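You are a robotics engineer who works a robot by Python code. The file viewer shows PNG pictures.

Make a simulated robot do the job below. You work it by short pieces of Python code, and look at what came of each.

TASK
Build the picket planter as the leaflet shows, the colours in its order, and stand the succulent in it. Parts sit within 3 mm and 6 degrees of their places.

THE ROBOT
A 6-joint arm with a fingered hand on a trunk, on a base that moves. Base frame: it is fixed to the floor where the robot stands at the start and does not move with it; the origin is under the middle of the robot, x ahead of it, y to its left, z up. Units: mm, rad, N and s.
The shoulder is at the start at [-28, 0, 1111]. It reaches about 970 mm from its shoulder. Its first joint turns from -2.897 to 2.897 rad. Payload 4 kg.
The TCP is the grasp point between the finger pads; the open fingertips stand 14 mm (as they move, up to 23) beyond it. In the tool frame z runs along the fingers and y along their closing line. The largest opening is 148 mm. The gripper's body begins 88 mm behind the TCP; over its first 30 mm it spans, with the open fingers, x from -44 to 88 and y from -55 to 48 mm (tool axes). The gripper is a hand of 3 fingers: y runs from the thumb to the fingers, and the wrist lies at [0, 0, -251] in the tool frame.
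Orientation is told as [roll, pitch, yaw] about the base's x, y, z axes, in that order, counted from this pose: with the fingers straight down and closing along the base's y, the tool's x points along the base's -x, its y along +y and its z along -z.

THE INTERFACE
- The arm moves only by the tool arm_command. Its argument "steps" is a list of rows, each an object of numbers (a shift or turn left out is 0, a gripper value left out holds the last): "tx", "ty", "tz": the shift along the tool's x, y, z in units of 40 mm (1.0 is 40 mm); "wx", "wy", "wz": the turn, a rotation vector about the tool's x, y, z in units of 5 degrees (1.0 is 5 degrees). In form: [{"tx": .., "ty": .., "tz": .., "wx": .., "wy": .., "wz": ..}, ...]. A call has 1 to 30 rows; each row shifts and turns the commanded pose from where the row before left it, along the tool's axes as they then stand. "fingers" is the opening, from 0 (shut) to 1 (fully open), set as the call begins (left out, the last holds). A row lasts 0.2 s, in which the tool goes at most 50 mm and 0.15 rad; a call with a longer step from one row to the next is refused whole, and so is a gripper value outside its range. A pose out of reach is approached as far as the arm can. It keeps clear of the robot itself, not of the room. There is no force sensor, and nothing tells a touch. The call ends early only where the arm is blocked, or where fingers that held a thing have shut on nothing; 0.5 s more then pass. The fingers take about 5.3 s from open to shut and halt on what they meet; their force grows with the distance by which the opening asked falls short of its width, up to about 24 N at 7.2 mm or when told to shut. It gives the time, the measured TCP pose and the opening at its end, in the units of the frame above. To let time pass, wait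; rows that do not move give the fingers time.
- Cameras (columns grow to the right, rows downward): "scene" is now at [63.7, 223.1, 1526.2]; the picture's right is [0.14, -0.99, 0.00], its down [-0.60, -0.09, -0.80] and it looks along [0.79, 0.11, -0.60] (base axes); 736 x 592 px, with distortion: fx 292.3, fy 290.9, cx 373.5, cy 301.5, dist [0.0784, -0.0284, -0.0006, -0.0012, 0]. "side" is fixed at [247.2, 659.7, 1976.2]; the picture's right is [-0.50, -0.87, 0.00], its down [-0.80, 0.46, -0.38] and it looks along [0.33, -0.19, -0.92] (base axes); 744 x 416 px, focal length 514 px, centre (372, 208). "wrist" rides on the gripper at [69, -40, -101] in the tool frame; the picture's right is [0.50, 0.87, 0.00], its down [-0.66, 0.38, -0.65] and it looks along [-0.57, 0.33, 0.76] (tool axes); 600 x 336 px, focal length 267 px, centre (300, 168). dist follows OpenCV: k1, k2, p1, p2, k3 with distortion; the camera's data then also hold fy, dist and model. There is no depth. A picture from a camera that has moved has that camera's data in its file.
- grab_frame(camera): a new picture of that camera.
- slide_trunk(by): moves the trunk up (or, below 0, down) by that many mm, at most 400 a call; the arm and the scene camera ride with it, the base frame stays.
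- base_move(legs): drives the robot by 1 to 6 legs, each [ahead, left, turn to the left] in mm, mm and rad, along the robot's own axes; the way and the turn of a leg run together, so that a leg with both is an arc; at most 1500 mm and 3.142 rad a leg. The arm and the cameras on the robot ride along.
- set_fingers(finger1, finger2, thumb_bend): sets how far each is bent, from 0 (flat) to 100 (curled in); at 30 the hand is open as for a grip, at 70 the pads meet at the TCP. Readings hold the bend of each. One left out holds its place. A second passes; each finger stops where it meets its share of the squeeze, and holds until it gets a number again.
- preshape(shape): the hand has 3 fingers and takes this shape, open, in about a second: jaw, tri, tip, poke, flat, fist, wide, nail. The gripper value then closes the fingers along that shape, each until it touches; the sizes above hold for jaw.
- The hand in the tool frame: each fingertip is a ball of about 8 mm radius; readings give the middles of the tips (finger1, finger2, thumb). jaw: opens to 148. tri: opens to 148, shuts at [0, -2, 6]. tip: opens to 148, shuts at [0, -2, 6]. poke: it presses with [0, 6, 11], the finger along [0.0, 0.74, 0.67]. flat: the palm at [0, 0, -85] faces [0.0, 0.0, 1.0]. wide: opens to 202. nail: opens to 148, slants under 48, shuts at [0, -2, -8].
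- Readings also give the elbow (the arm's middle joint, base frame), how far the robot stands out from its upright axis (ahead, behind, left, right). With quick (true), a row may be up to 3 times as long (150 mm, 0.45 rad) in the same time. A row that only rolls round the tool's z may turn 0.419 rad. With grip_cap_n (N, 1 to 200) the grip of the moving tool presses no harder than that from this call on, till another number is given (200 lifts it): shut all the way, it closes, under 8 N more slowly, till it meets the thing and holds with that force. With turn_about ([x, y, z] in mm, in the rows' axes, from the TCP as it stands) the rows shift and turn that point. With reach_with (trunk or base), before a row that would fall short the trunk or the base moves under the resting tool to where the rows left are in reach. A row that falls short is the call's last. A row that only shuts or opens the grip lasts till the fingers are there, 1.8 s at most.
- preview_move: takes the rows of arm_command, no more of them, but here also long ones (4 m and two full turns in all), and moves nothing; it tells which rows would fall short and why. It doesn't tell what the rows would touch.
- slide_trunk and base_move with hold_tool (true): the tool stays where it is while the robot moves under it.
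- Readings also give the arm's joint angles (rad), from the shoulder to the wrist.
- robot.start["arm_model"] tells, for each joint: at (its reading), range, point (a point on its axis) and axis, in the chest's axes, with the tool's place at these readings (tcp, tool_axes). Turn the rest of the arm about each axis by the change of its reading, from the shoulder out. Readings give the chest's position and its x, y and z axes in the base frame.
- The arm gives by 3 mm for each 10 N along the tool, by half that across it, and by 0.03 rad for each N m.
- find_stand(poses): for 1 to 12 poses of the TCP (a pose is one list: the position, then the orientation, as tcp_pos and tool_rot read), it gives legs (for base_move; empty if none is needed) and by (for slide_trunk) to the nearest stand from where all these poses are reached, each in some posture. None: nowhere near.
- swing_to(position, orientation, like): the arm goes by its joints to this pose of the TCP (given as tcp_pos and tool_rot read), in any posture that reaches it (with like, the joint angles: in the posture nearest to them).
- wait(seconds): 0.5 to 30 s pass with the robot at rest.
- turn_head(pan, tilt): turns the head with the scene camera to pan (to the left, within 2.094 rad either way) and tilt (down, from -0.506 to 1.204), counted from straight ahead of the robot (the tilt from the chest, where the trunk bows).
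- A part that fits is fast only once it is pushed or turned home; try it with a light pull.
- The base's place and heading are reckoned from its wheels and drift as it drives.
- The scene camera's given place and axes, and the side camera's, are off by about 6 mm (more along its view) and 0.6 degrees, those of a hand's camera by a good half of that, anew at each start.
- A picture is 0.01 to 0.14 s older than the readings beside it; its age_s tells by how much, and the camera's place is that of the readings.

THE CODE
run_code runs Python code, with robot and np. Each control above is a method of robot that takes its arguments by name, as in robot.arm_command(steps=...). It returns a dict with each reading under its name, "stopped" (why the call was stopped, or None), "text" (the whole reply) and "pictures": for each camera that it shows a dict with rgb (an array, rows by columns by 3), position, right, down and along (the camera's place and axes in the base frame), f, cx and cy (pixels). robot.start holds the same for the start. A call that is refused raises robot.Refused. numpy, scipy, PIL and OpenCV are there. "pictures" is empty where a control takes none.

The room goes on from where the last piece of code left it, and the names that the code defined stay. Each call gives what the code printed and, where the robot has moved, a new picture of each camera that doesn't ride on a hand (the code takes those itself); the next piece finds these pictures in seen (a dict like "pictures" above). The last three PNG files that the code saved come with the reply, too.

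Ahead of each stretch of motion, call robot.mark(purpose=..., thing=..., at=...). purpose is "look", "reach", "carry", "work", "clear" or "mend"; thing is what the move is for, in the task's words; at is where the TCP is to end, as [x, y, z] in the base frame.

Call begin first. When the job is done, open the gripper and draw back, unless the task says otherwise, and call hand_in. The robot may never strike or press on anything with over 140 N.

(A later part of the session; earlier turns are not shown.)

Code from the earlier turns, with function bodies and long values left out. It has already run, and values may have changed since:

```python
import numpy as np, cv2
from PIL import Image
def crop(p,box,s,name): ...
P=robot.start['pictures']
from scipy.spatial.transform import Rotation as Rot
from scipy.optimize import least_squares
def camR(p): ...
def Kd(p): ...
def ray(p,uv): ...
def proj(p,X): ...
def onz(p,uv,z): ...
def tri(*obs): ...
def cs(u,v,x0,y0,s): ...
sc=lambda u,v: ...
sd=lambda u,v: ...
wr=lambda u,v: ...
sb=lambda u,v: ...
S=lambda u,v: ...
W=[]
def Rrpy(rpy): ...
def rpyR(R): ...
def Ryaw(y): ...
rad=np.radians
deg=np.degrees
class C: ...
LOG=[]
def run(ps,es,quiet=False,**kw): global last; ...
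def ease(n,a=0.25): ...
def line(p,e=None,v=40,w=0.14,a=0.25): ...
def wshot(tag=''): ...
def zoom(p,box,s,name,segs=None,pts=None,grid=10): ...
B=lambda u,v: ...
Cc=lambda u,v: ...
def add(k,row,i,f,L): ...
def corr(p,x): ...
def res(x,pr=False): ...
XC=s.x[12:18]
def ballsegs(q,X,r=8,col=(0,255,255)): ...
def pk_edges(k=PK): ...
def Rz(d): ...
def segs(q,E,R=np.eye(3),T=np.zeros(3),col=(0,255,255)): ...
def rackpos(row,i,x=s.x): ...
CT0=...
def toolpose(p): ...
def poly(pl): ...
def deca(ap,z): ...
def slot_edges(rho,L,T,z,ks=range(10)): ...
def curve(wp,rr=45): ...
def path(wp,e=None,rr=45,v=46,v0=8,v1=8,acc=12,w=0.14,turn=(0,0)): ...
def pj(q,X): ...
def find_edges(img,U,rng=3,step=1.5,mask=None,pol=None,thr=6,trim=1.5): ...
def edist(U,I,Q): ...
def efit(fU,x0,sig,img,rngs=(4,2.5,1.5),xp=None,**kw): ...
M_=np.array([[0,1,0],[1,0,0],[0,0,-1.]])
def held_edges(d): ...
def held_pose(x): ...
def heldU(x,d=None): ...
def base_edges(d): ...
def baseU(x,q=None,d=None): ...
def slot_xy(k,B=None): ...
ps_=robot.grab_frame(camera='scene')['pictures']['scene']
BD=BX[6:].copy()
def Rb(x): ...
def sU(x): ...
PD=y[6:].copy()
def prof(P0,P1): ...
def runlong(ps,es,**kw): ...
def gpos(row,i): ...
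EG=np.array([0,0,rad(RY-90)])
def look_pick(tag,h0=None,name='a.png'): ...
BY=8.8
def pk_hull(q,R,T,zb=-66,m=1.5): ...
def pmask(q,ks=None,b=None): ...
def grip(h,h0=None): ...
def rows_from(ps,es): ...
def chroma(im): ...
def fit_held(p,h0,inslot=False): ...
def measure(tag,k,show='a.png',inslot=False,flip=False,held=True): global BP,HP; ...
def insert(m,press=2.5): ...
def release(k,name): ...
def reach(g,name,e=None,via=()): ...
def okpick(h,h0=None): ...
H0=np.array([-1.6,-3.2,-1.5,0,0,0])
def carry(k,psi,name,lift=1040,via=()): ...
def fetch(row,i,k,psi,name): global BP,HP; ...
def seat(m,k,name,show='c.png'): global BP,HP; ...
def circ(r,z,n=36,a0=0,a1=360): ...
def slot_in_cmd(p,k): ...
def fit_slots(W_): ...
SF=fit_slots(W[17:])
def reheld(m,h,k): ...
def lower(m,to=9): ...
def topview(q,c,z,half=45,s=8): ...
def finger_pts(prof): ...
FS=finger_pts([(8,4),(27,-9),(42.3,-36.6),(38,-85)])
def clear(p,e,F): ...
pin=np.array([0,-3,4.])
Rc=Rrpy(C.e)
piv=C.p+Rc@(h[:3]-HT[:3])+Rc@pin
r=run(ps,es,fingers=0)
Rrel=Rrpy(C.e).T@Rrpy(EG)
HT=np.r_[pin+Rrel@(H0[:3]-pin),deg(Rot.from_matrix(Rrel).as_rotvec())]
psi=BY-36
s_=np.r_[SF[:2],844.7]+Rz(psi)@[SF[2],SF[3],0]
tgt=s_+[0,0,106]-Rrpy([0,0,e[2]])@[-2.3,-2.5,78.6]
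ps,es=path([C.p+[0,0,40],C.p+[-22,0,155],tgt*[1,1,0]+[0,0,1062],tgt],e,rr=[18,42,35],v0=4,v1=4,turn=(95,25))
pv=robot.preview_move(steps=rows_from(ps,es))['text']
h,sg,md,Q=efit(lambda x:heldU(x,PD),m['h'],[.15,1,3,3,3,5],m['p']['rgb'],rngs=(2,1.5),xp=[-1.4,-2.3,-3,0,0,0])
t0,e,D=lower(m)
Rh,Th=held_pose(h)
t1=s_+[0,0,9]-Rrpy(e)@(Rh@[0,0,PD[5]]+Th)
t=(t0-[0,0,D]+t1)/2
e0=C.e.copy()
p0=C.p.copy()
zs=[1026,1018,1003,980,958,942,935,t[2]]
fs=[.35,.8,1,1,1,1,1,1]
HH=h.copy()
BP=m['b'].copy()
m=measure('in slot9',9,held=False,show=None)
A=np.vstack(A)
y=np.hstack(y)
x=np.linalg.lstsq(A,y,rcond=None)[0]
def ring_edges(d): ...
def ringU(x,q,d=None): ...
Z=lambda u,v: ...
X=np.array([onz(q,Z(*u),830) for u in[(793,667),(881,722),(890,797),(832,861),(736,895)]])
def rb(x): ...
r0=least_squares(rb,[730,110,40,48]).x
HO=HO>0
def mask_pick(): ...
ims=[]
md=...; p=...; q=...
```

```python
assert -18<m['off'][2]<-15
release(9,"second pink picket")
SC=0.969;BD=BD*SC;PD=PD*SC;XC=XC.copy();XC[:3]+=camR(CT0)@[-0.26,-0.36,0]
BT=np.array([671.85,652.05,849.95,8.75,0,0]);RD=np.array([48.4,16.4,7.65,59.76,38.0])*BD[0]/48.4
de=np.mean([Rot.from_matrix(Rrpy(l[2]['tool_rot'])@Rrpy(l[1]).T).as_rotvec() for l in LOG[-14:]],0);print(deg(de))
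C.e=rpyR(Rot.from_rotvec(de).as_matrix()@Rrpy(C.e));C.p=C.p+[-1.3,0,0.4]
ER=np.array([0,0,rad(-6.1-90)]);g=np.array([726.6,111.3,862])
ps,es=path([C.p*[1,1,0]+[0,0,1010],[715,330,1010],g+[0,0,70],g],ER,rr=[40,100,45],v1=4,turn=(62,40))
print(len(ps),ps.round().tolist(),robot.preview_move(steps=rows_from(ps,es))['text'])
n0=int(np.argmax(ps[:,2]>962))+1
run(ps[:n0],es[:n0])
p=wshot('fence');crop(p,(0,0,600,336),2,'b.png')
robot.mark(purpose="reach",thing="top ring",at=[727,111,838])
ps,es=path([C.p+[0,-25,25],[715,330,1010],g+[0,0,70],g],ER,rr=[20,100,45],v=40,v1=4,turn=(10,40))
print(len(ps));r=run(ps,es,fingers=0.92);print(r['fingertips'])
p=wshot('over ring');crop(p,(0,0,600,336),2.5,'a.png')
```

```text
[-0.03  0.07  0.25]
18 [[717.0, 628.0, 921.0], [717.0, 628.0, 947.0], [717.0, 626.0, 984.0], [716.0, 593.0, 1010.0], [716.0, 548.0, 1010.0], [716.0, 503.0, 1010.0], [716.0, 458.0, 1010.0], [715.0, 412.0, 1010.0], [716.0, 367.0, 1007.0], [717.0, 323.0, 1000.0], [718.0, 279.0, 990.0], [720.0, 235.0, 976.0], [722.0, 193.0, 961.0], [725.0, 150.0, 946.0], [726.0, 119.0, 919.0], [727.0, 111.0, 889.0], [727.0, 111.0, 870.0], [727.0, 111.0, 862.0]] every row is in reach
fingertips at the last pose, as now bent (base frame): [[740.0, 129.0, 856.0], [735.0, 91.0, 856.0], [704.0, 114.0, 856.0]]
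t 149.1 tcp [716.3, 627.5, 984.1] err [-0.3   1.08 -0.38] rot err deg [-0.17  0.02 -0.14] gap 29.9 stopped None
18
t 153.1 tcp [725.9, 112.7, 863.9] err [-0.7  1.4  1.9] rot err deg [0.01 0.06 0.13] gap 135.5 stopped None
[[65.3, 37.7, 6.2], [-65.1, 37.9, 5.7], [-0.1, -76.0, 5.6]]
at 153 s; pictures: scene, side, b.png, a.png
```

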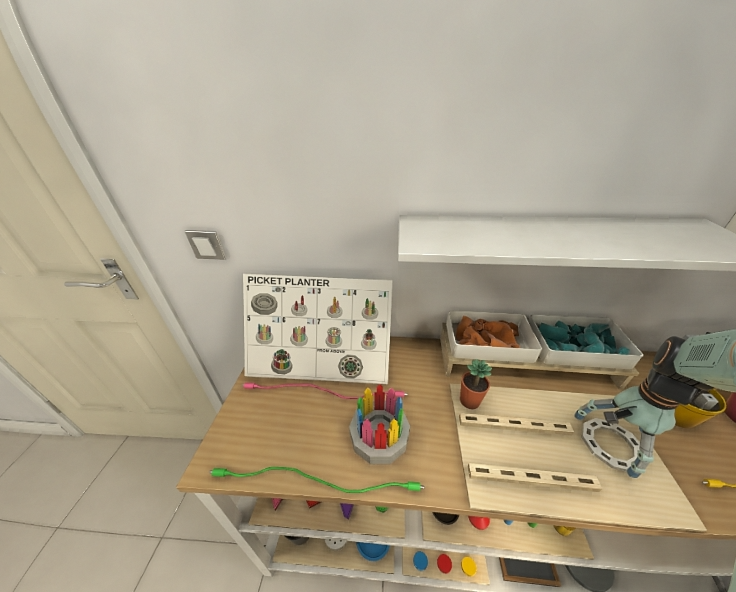

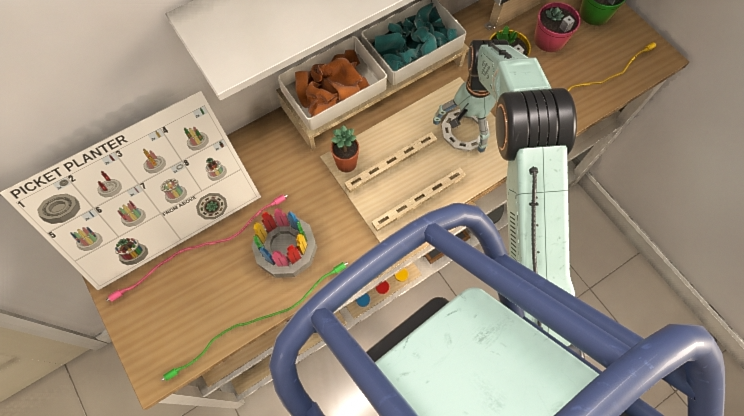

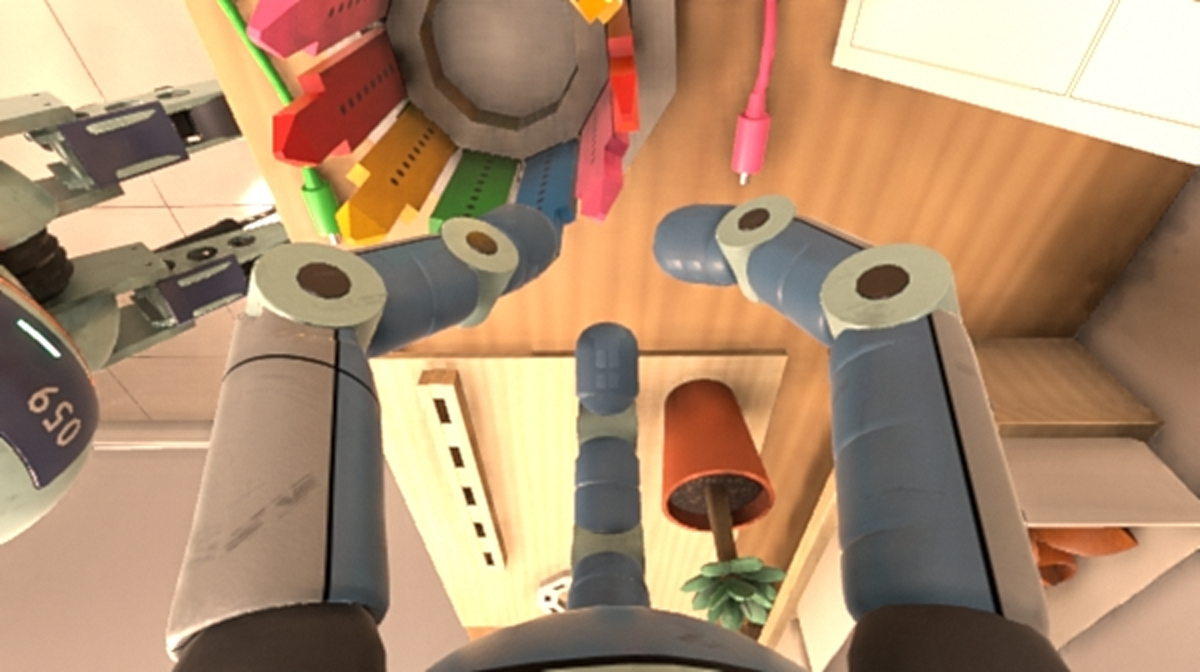

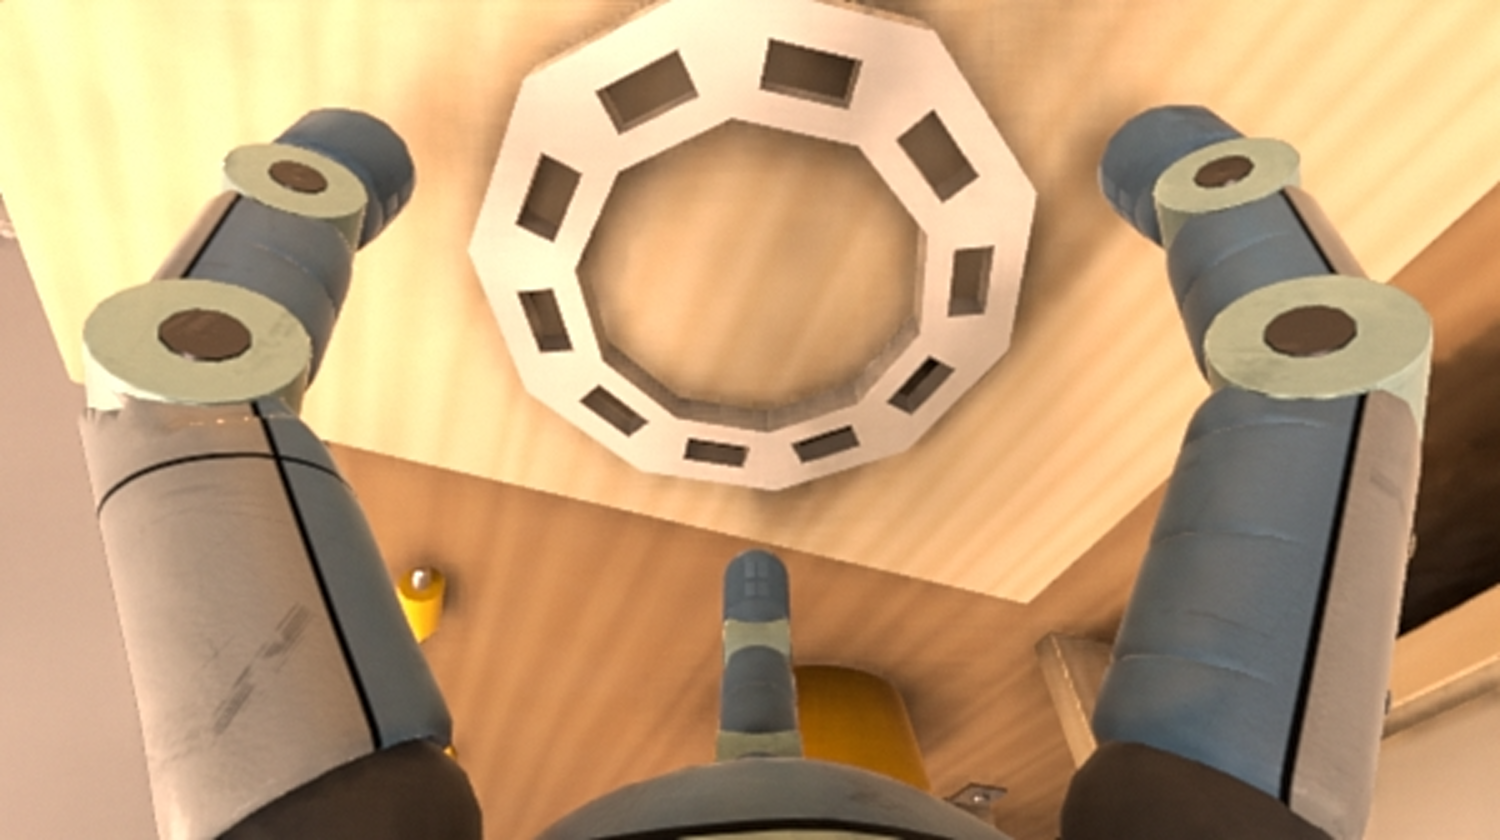

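```python
p=W[-1];q=corr(p,XC);R,T=toolpose(p)
xr,sg,md,Q=efit(lambda x:ringU(x,q),np.r_[727,111.3,832.5,29.9,0,0,RD],[5,5,5,3,.5,.5,.01,2,2,4,4],p['rgb'],rngs=(5,3,2,1.5))
print(xr,md,len(Q),'in tool',R.T@(xr[:3]-T),T-C.p,deg(Rot.from_matrix(R.T@Rb(xr)@Rz(-36)@M_.T).as_rotvec()));RD=xr[6:].copy()
g=p['rgb'].astype(float).mean(-1);b=xr
print(np.arange(-4,26))
for k in(-3,-4,-5): print(prof(Rz(36*k)@[RD[4],-10,0],Rz(36*k)@[RD[4],10,0]))
zoom(p,(180,0,420,210),5,'a.png',[tuple(u) for u in ringU(xr,q)]+segs(q,np.array(deca(RD[4],-8)),Rb(xr),xr[:3],(255,0,0)))
S2={k:dict(seen[k]) for k in('scene','side')}
for k in S2: S2[k]['rgb']=np.mean([robot.grab_frame(camera=k)['pictures'][k]['rgb'] for i in range(5)],0).astype(np.uint8)
xsc,*_=efit(lambda x:baseU(BT,corr(ps_,x),BD),np.r_[-3,-3,0,0,0,0],[6,6,10,.6,.6,.6],ps_['rgb'],rngs=(3,2,1.2),step=1,trim=1.2,xp=np.zeros(6))
xsd,*_=efit(lambda x:baseU(BT,corr(P['side'],x),BD),np.zeros(6),[6,6,10,.6,.6,.6],P['side']['rgb'],rngs=(3,2,1.2),step=1,trim=1.2)
print(xsc,xsd,ps_['position'],S2['scene']['position']);QS=corr(ps_,xsc);QD=corr(P['side'],xsd)
ZS=(81.6-16.8)*SC
def tipsegs(q):
    w,t,n,zt,zp=PD[:5];E=np.array(slot_edges(BD[0],2*n,2*t,ZS+zt)+slot_edges(BD[0],2,2,ZS+zp));return segs(q,E,Rb(BT),BT[:3],(0,0,0))
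Image.fromarray(np.hstack([zoom(S2['scene'],(345,378,415,468),10,None),zoom(S2['scene'],(345,378,415,468),10,None,tipsegs(QS))])).save('b.png')
Image.fromarray(np.hstack([zoom(S2['side'],(246,200,320,280),10,None),zoom(S2['side'],(246,200,320,280),10,None,tipsegs(QD))])).save('c.png')
```

```text
[726.27 111.56 834.62  29.95  -0.07   0.1   48.11  16.85   8.22  59.23  37.94] 0.07718034947116242 1104 in tool [-0.34 -0.87 29.63] [0.57 0.49 2.25] [ 0.08 -0.11  0.07]
[-4 -3 -2 -1  0  1  2  3  4  5  6  7  8  9 10 11 12 13 14 15 16 17 18 19 20 21 22 23 24 25]
[209 208 211 209 169 128 119 118 114 110 108 103 102 110 119 123 126 131 137 143 148 152 155 156 158 160 162 164 166 167]
[229 230 231 227 181 124 112 112 109 105 102  99 106 128 145 149 152 156 162 167 172 175 179 183 185 188 190 192 194 195]
[239 239 237 219 178 135 112 106 108 110 110 113 119 126 133 136 138 139 139 140 141 141 142 144 145 147 148 149 149 150]
[-3.68 -0.09  4.89  0.14  0.08 -0.14] [-0.63 -0.29  7.68  0.17  0.09  0.18] [ 285.7  604.8 1526.2] [ 285.7  604.8 1526.2]
at 153 s; pictures: a.png, b.png, c.png
```

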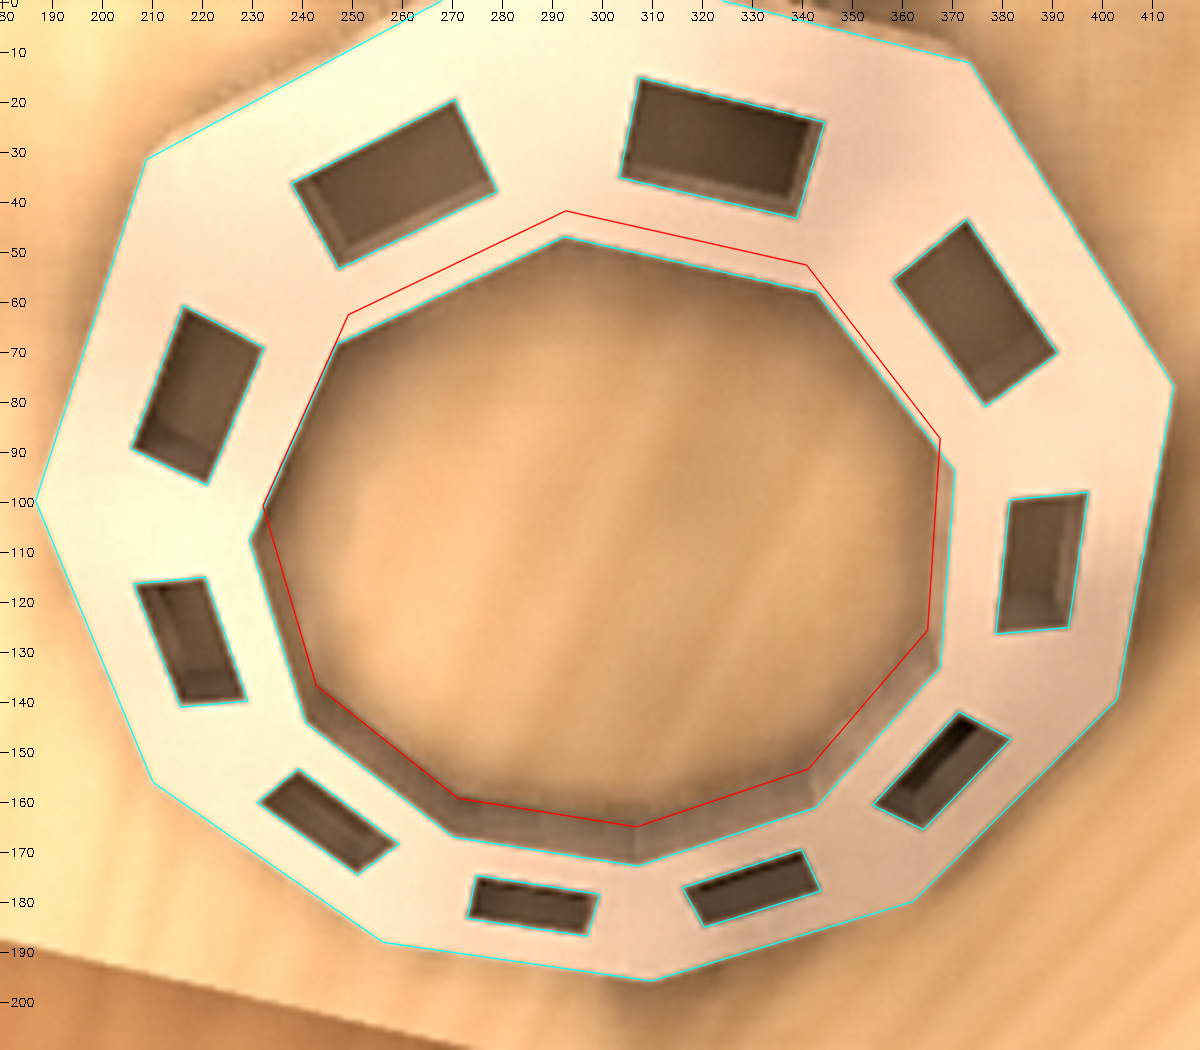

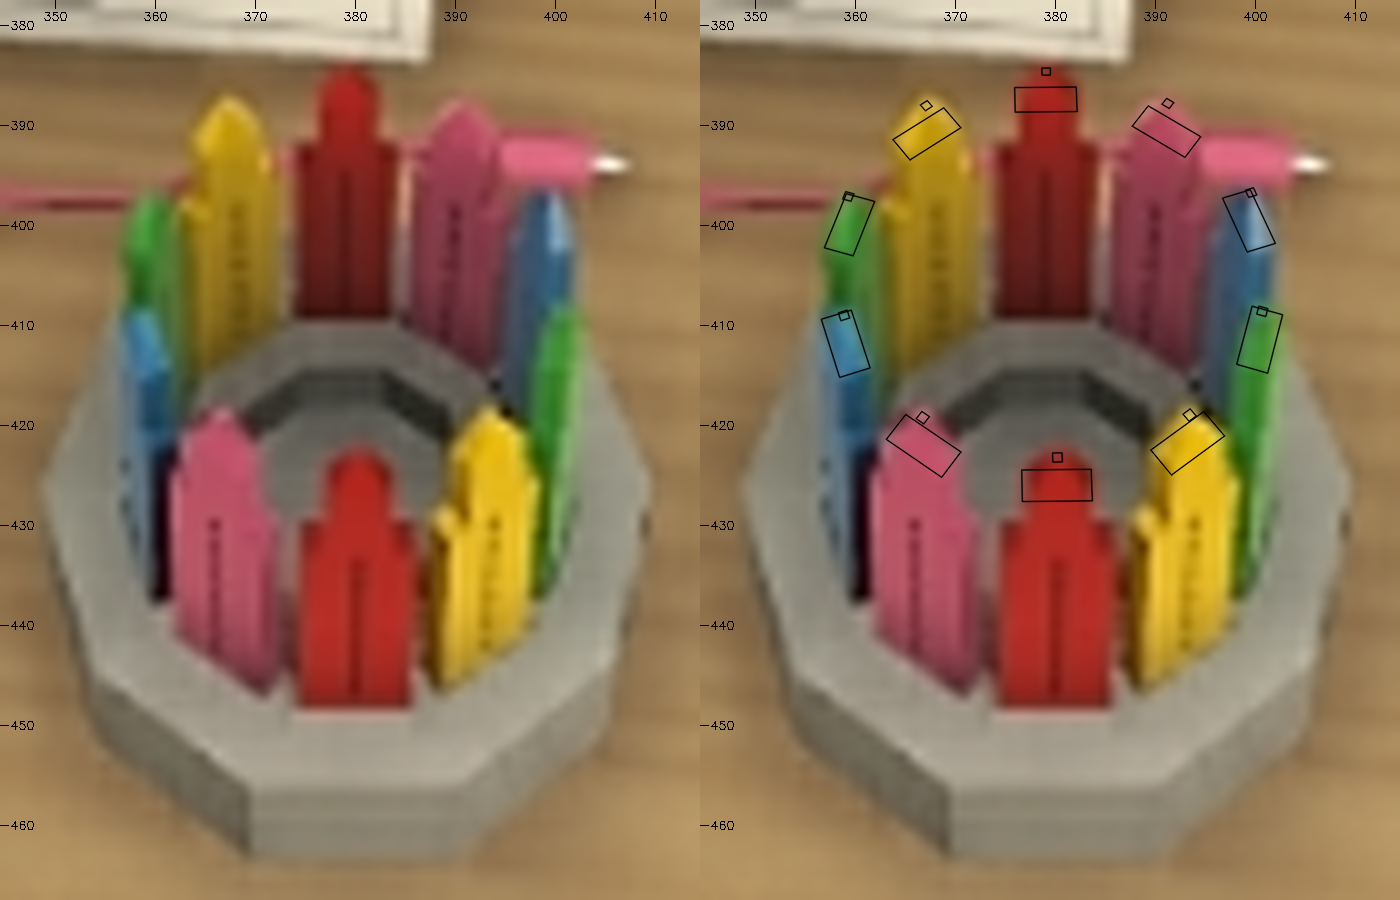

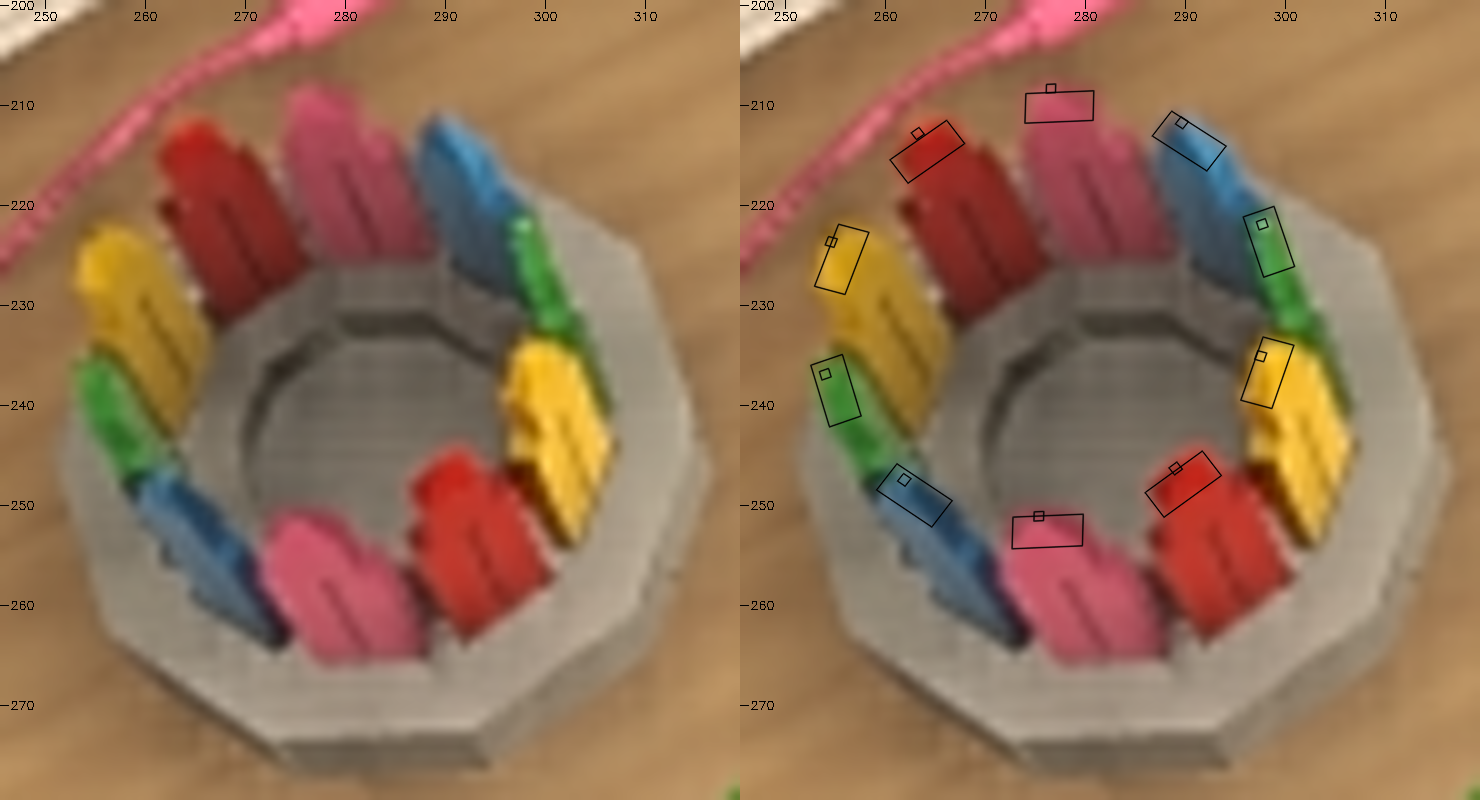

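```python
ct=corr(CT0,XC)
def ring_pose(x): return Rot.from_rotvec(rad(x[3:6])).as_matrix()@M_,np.array(x[:3])
def ringT(x):
    R_,T_=ring_pose(x);return pj(ct,ring_edges(RD)@R_.T+T_)
def fit_ring(tag,x0,name='a.png',p=None,keep=slice(None)):
    p=wshot(tag) if p is None else p
    x,sg,md,Q=efit(lambda x:ringT(x)[keep],x0,[5,5,5,4,4,5],p['rgb'],rngs=(7,5,3,1.5));print(tag,'ring in tool',x,'md %.2f n %d'%(md,len(Q)))
    if name: zoom(p,(0,0,600,336),2.5,name,[tuple(u) for u in ringT(x)],grid=0)
    return x
t=C.p+Rrpy(C.e)@[-0.34,-0.87,0]
r=run([t-[0,0,d] for d in(5,13,19,22.5,24.5)],[C.e]*5);print(r['fingertips'])
RX=fit_ring('at ring',[0,0,5.5,0,0,0])
```

```text
t 154.5 tcp [726.3, 110.6, 840.7] err [ 0.6  -0.45  3.2 ] rot err deg [ 0.1  -0.18  0.19] gap 135.3 stopped None
[[66.5, 37.9, 6.0], [-65.3, 37.7, 5.8], [-0.1, -76.0, 5.6]]
at ring ring in tool [ 0.83  0.07  7.99  0.33 -0.17  0.13] md 0.10 n 1271
at 154 s; pictures: scene, side, a.png
```

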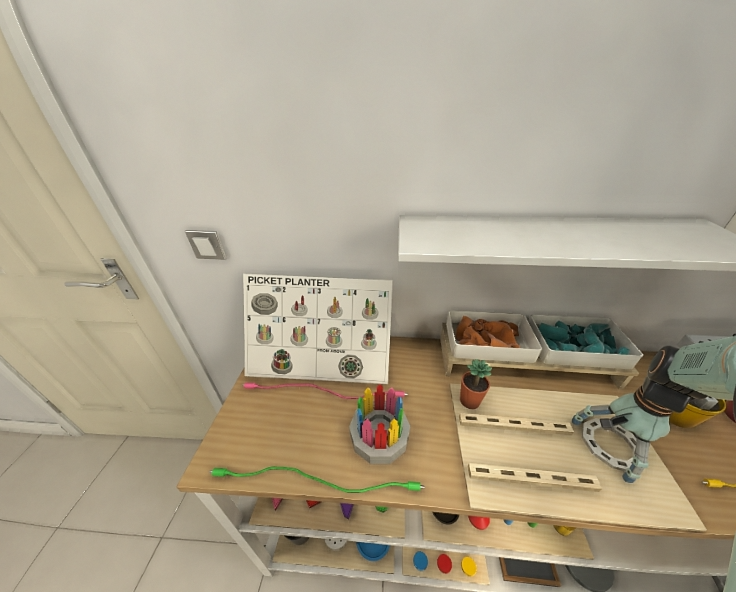

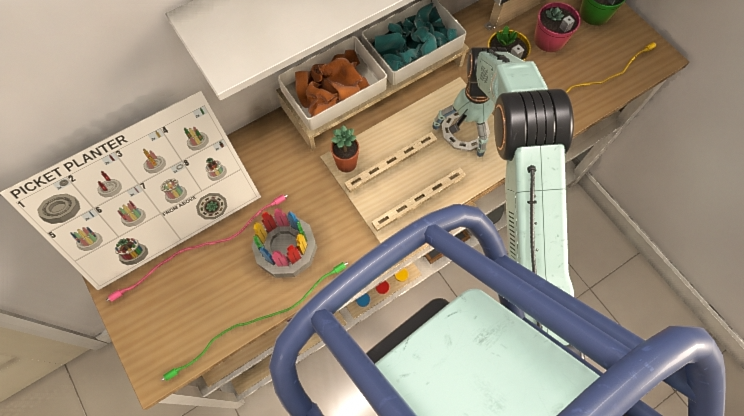

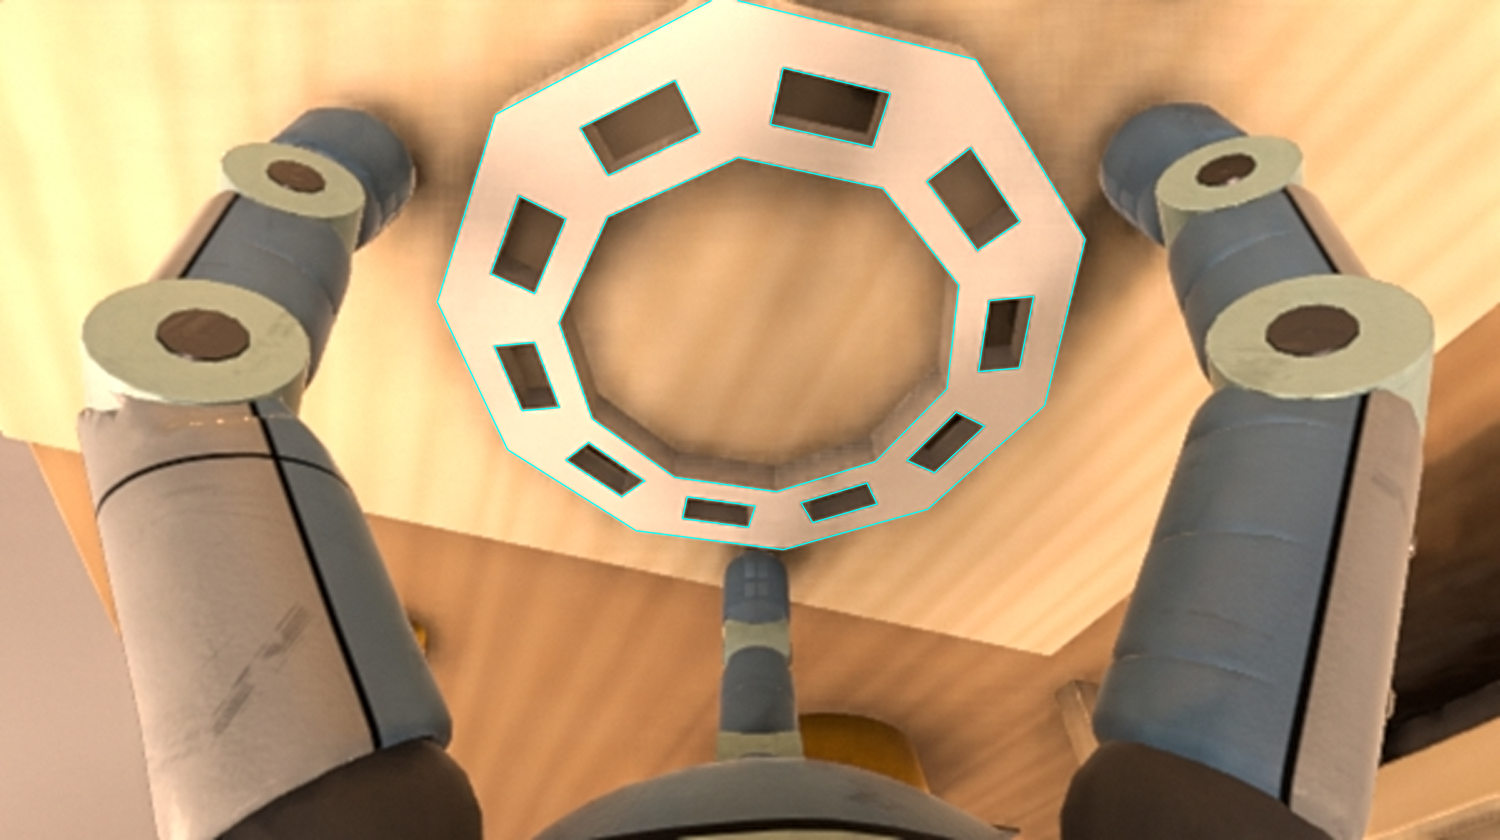

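```python
t=C.p+Rrpy(C.e)@[0.5,0,0]+[0,0,2.1]
r=run([t]*7,[C.e]*7,fingers=0,grip_cap_n=12);print(r['fingertips'],r['bend'])
RX=fit_ring('grip ring',RX)
```

```text
t 156.3 tcp [725.9, 111.7, 842.6] err [0.15 0.15 3.  ] rot err deg [-0.02 -0.17  0.19] gap 115.3 stopped None
[[56.2, 31.1, 5.7], [-56.6, 31.6, 5.7], [0.2, -67.0, 7.1]] [39.0, 39.0, 38.0]
grip ring ring in tool [-0.05 -2.39  9.2   0.08 -0.07  0.16] md 0.10 n 1234
at 156 s; pictures: scene, side, a.png
```

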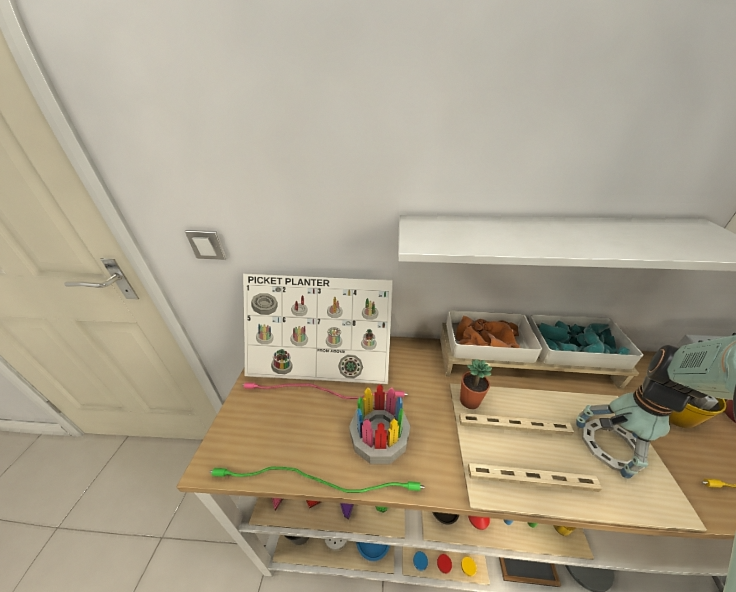

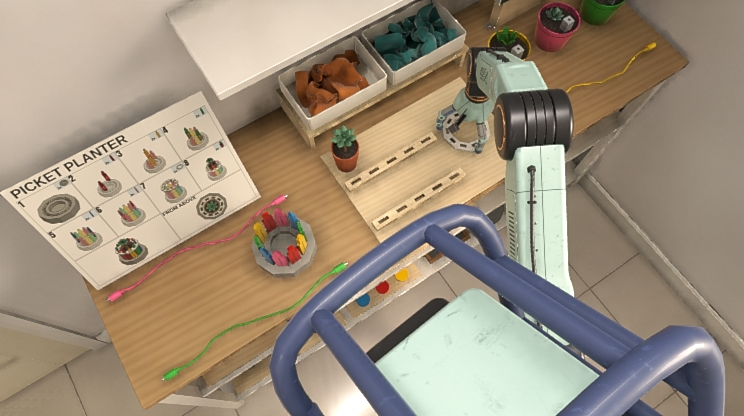

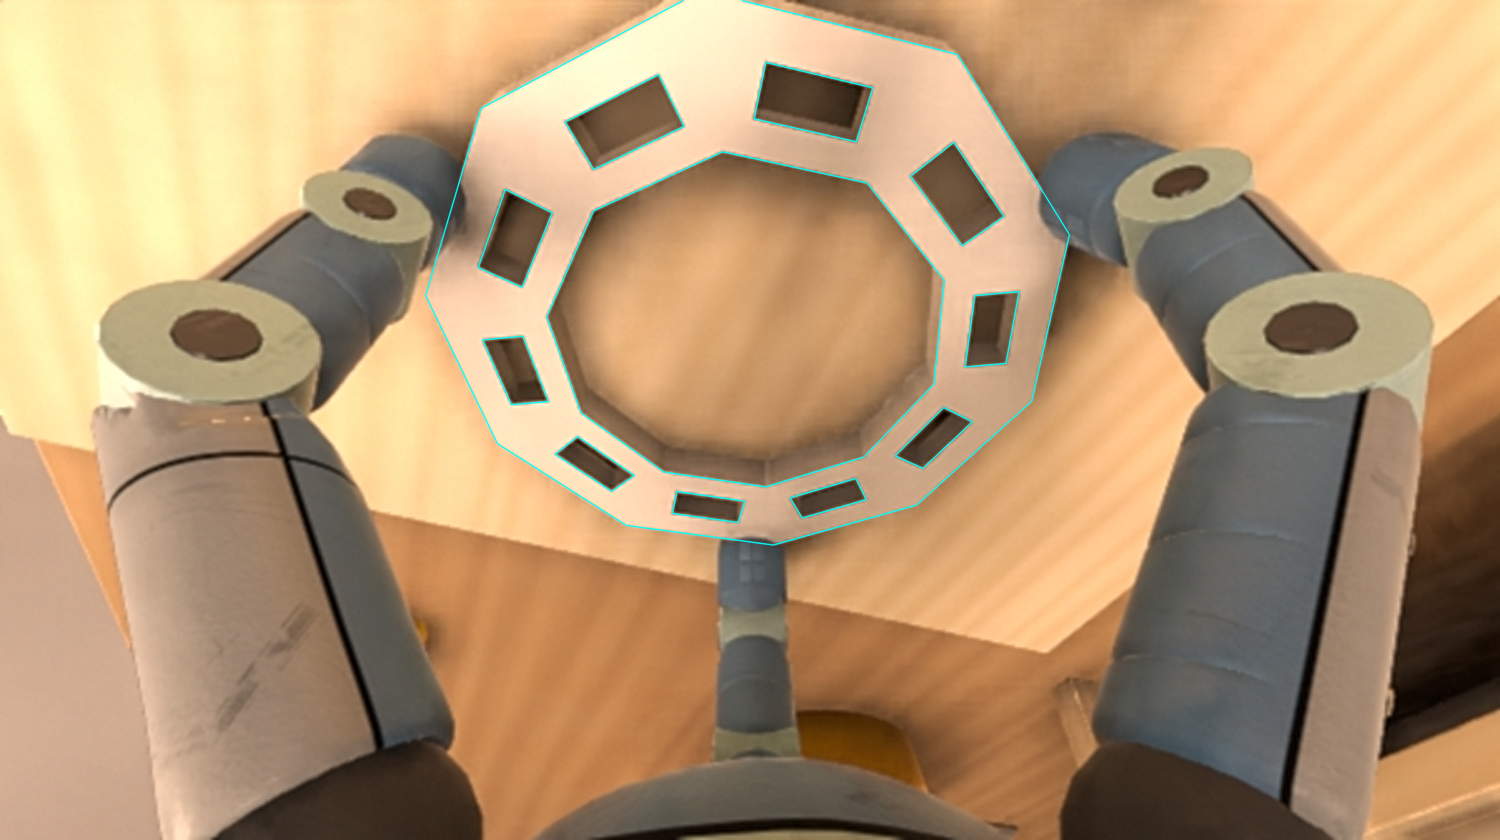

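```python
robot.mark(purpose="carry",thing="top ring",at=[674,652,930])
t=C.p.copy()
r=run([t+[0,0,d] for d in(3,8,14,18)],[C.e]*4);print(r['fingertips'],r['bend'])
RX=fit_ring('lift ring',RX)
```

```text
t 157.4 tcp [725.2, 111.5, 858.6] err [-0.55 -0.05  1.  ] rot err deg [-0.01 -0.06  0.07] gap 115.2 stopped None
[[56.2, 31.1, 5.7], [-55.8, 31.1, 6.1], [0.2, -67.0, 7.1]] [39.0, 40.0, 38.0]
lift ring ring in tool [-0.03 -2.5   9.28 -0.1  -0.17  0.16] md 0.13 n 1217
at 157 s; pictures: scene, side, a.png
```

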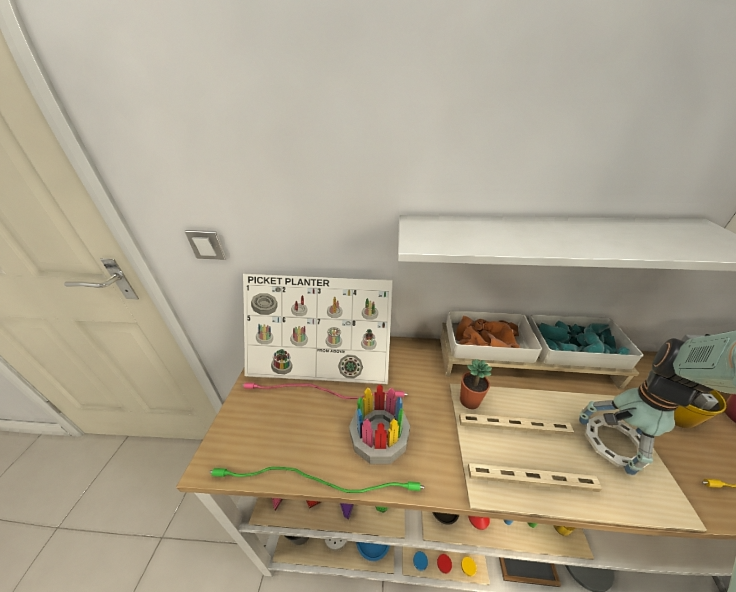

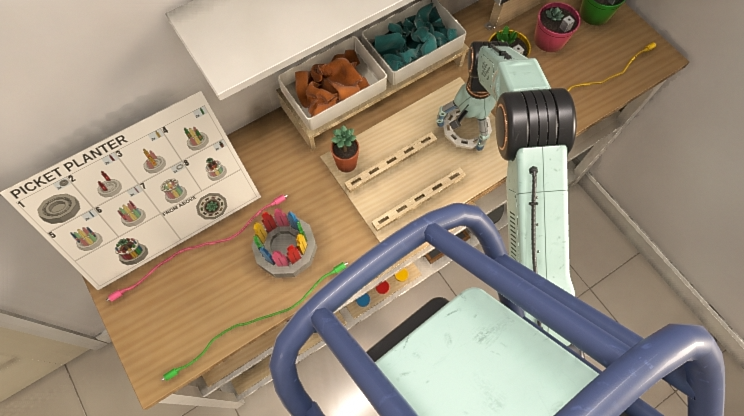

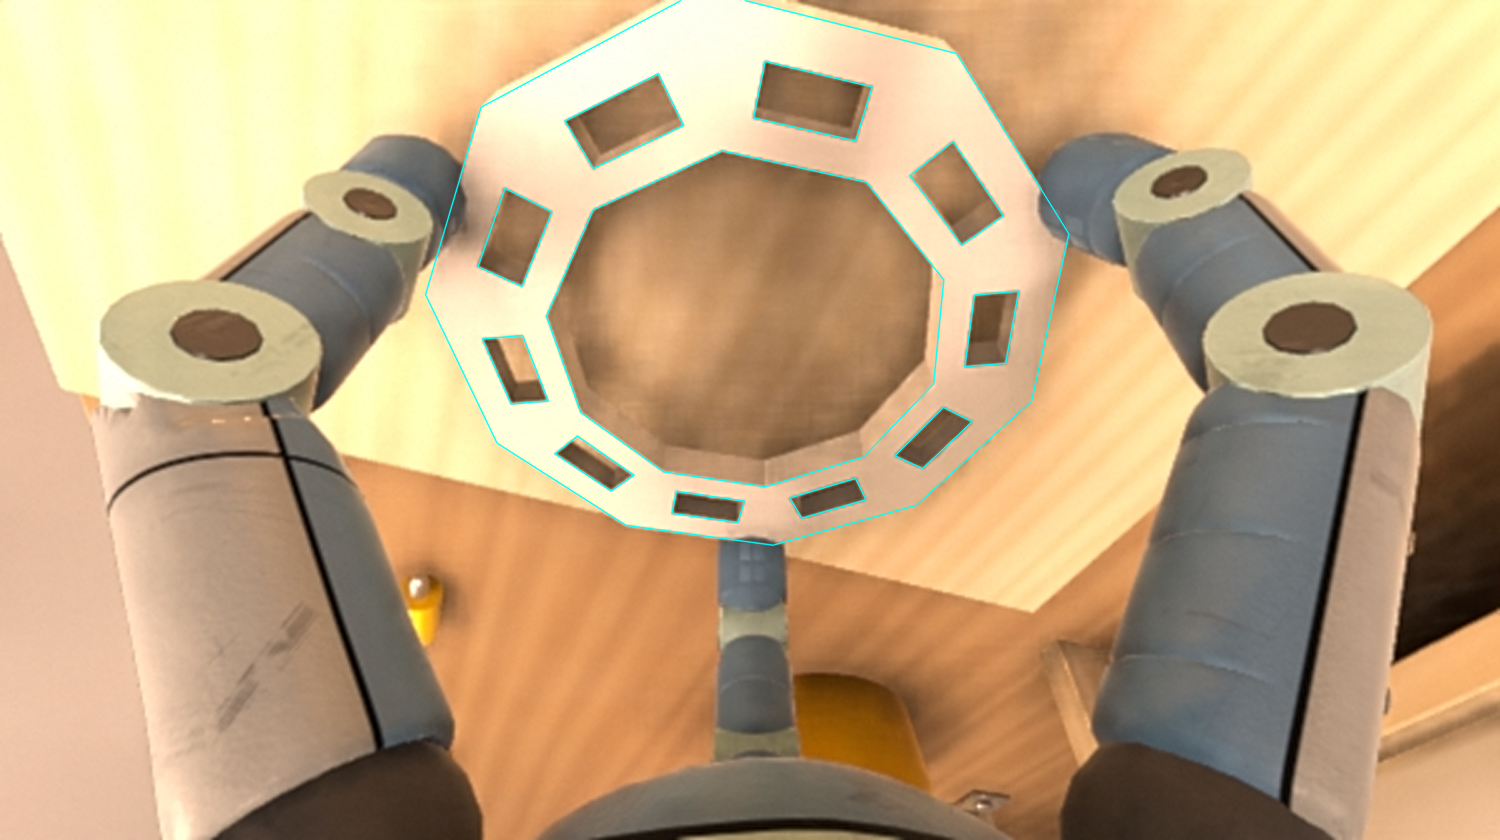

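```python
e=np.array([0,0,rad(8.75+0.16-90)]);ZT=BT[2]+ZS+PD[4]
tgt=np.r_[BT[:2],ZT+7+8]-Rrpy(e)@RX[:3]+[0.5,0,-0.7]
ps,es=path([C.p+[0,5,50],[660,400,990],tgt+[0,0,26],tgt],e,rr=[35,120,22],v=40,v0=6,v1=3,acc=7,turn=(40,50))
print(len(ps),ps.round().tolist(),robot.preview_move(steps=rows_from(ps,es))['text'])
r=run(ps,es);print(r['fingertips'])
RX=fit_ring('ring over fence',RX,name=None)
p=W[-1];q=corr(p,XC)
zoom(p,(160,0,440,230),5,'a.png',[tuple(u) for u in ringT(RX)]+tipsegs(q));zoom(p,(160,0,440,230),5,'b.png');
```

```text
20 [[726.0, 113.0, 868.0], [726.0, 115.0, 884.0], [723.0, 127.0, 905.0], [717.0, 154.0, 918.0], [709.0, 189.0, 929.0], [700.0, 226.0, 939.0], [692.0, 264.0, 950.0], [683.0, 301.0, 961.0], [676.0, 339.0, 970.0], [671.0, 378.0, 978.0], [667.0, 417.0, 984.0], [666.0, 457.0, 989.0], [666.0, 496.0, 991.0], [668.0, 536.0, 992.0], [670.0, 575.0, 993.0], [672.0, 608.0, 993.0], [674.0, 634.0, 993.0], [675.0, 650.0, 984.0], [675.0, 652.0, 973.0], [675.0, 652.0, 968.0]] every row is in reach
fingertips at the last pose, as now bent (base frame): [[697.0, 714.0, 962.0], [715.0, 603.0, 962.0], [609.0, 643.0, 961.0]]
t 161.8 tcp [675.2, 653.3, 969.3] err [0.38 0.83 1.67] rot err deg [0.   0.   0.02] gap 115.3 stopped None
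[[57.3, 31.9, 5.9], [-55.6, 31.6, 5.4], [-0.1, -65.6, 7.2]]
ring over fence ring in tool [ 0.   -1.37  9.25 -0.25 -0.14  0.12] md 0.11 n 1205
at 162 s; pictures: scene, side, a.png, b.png
```

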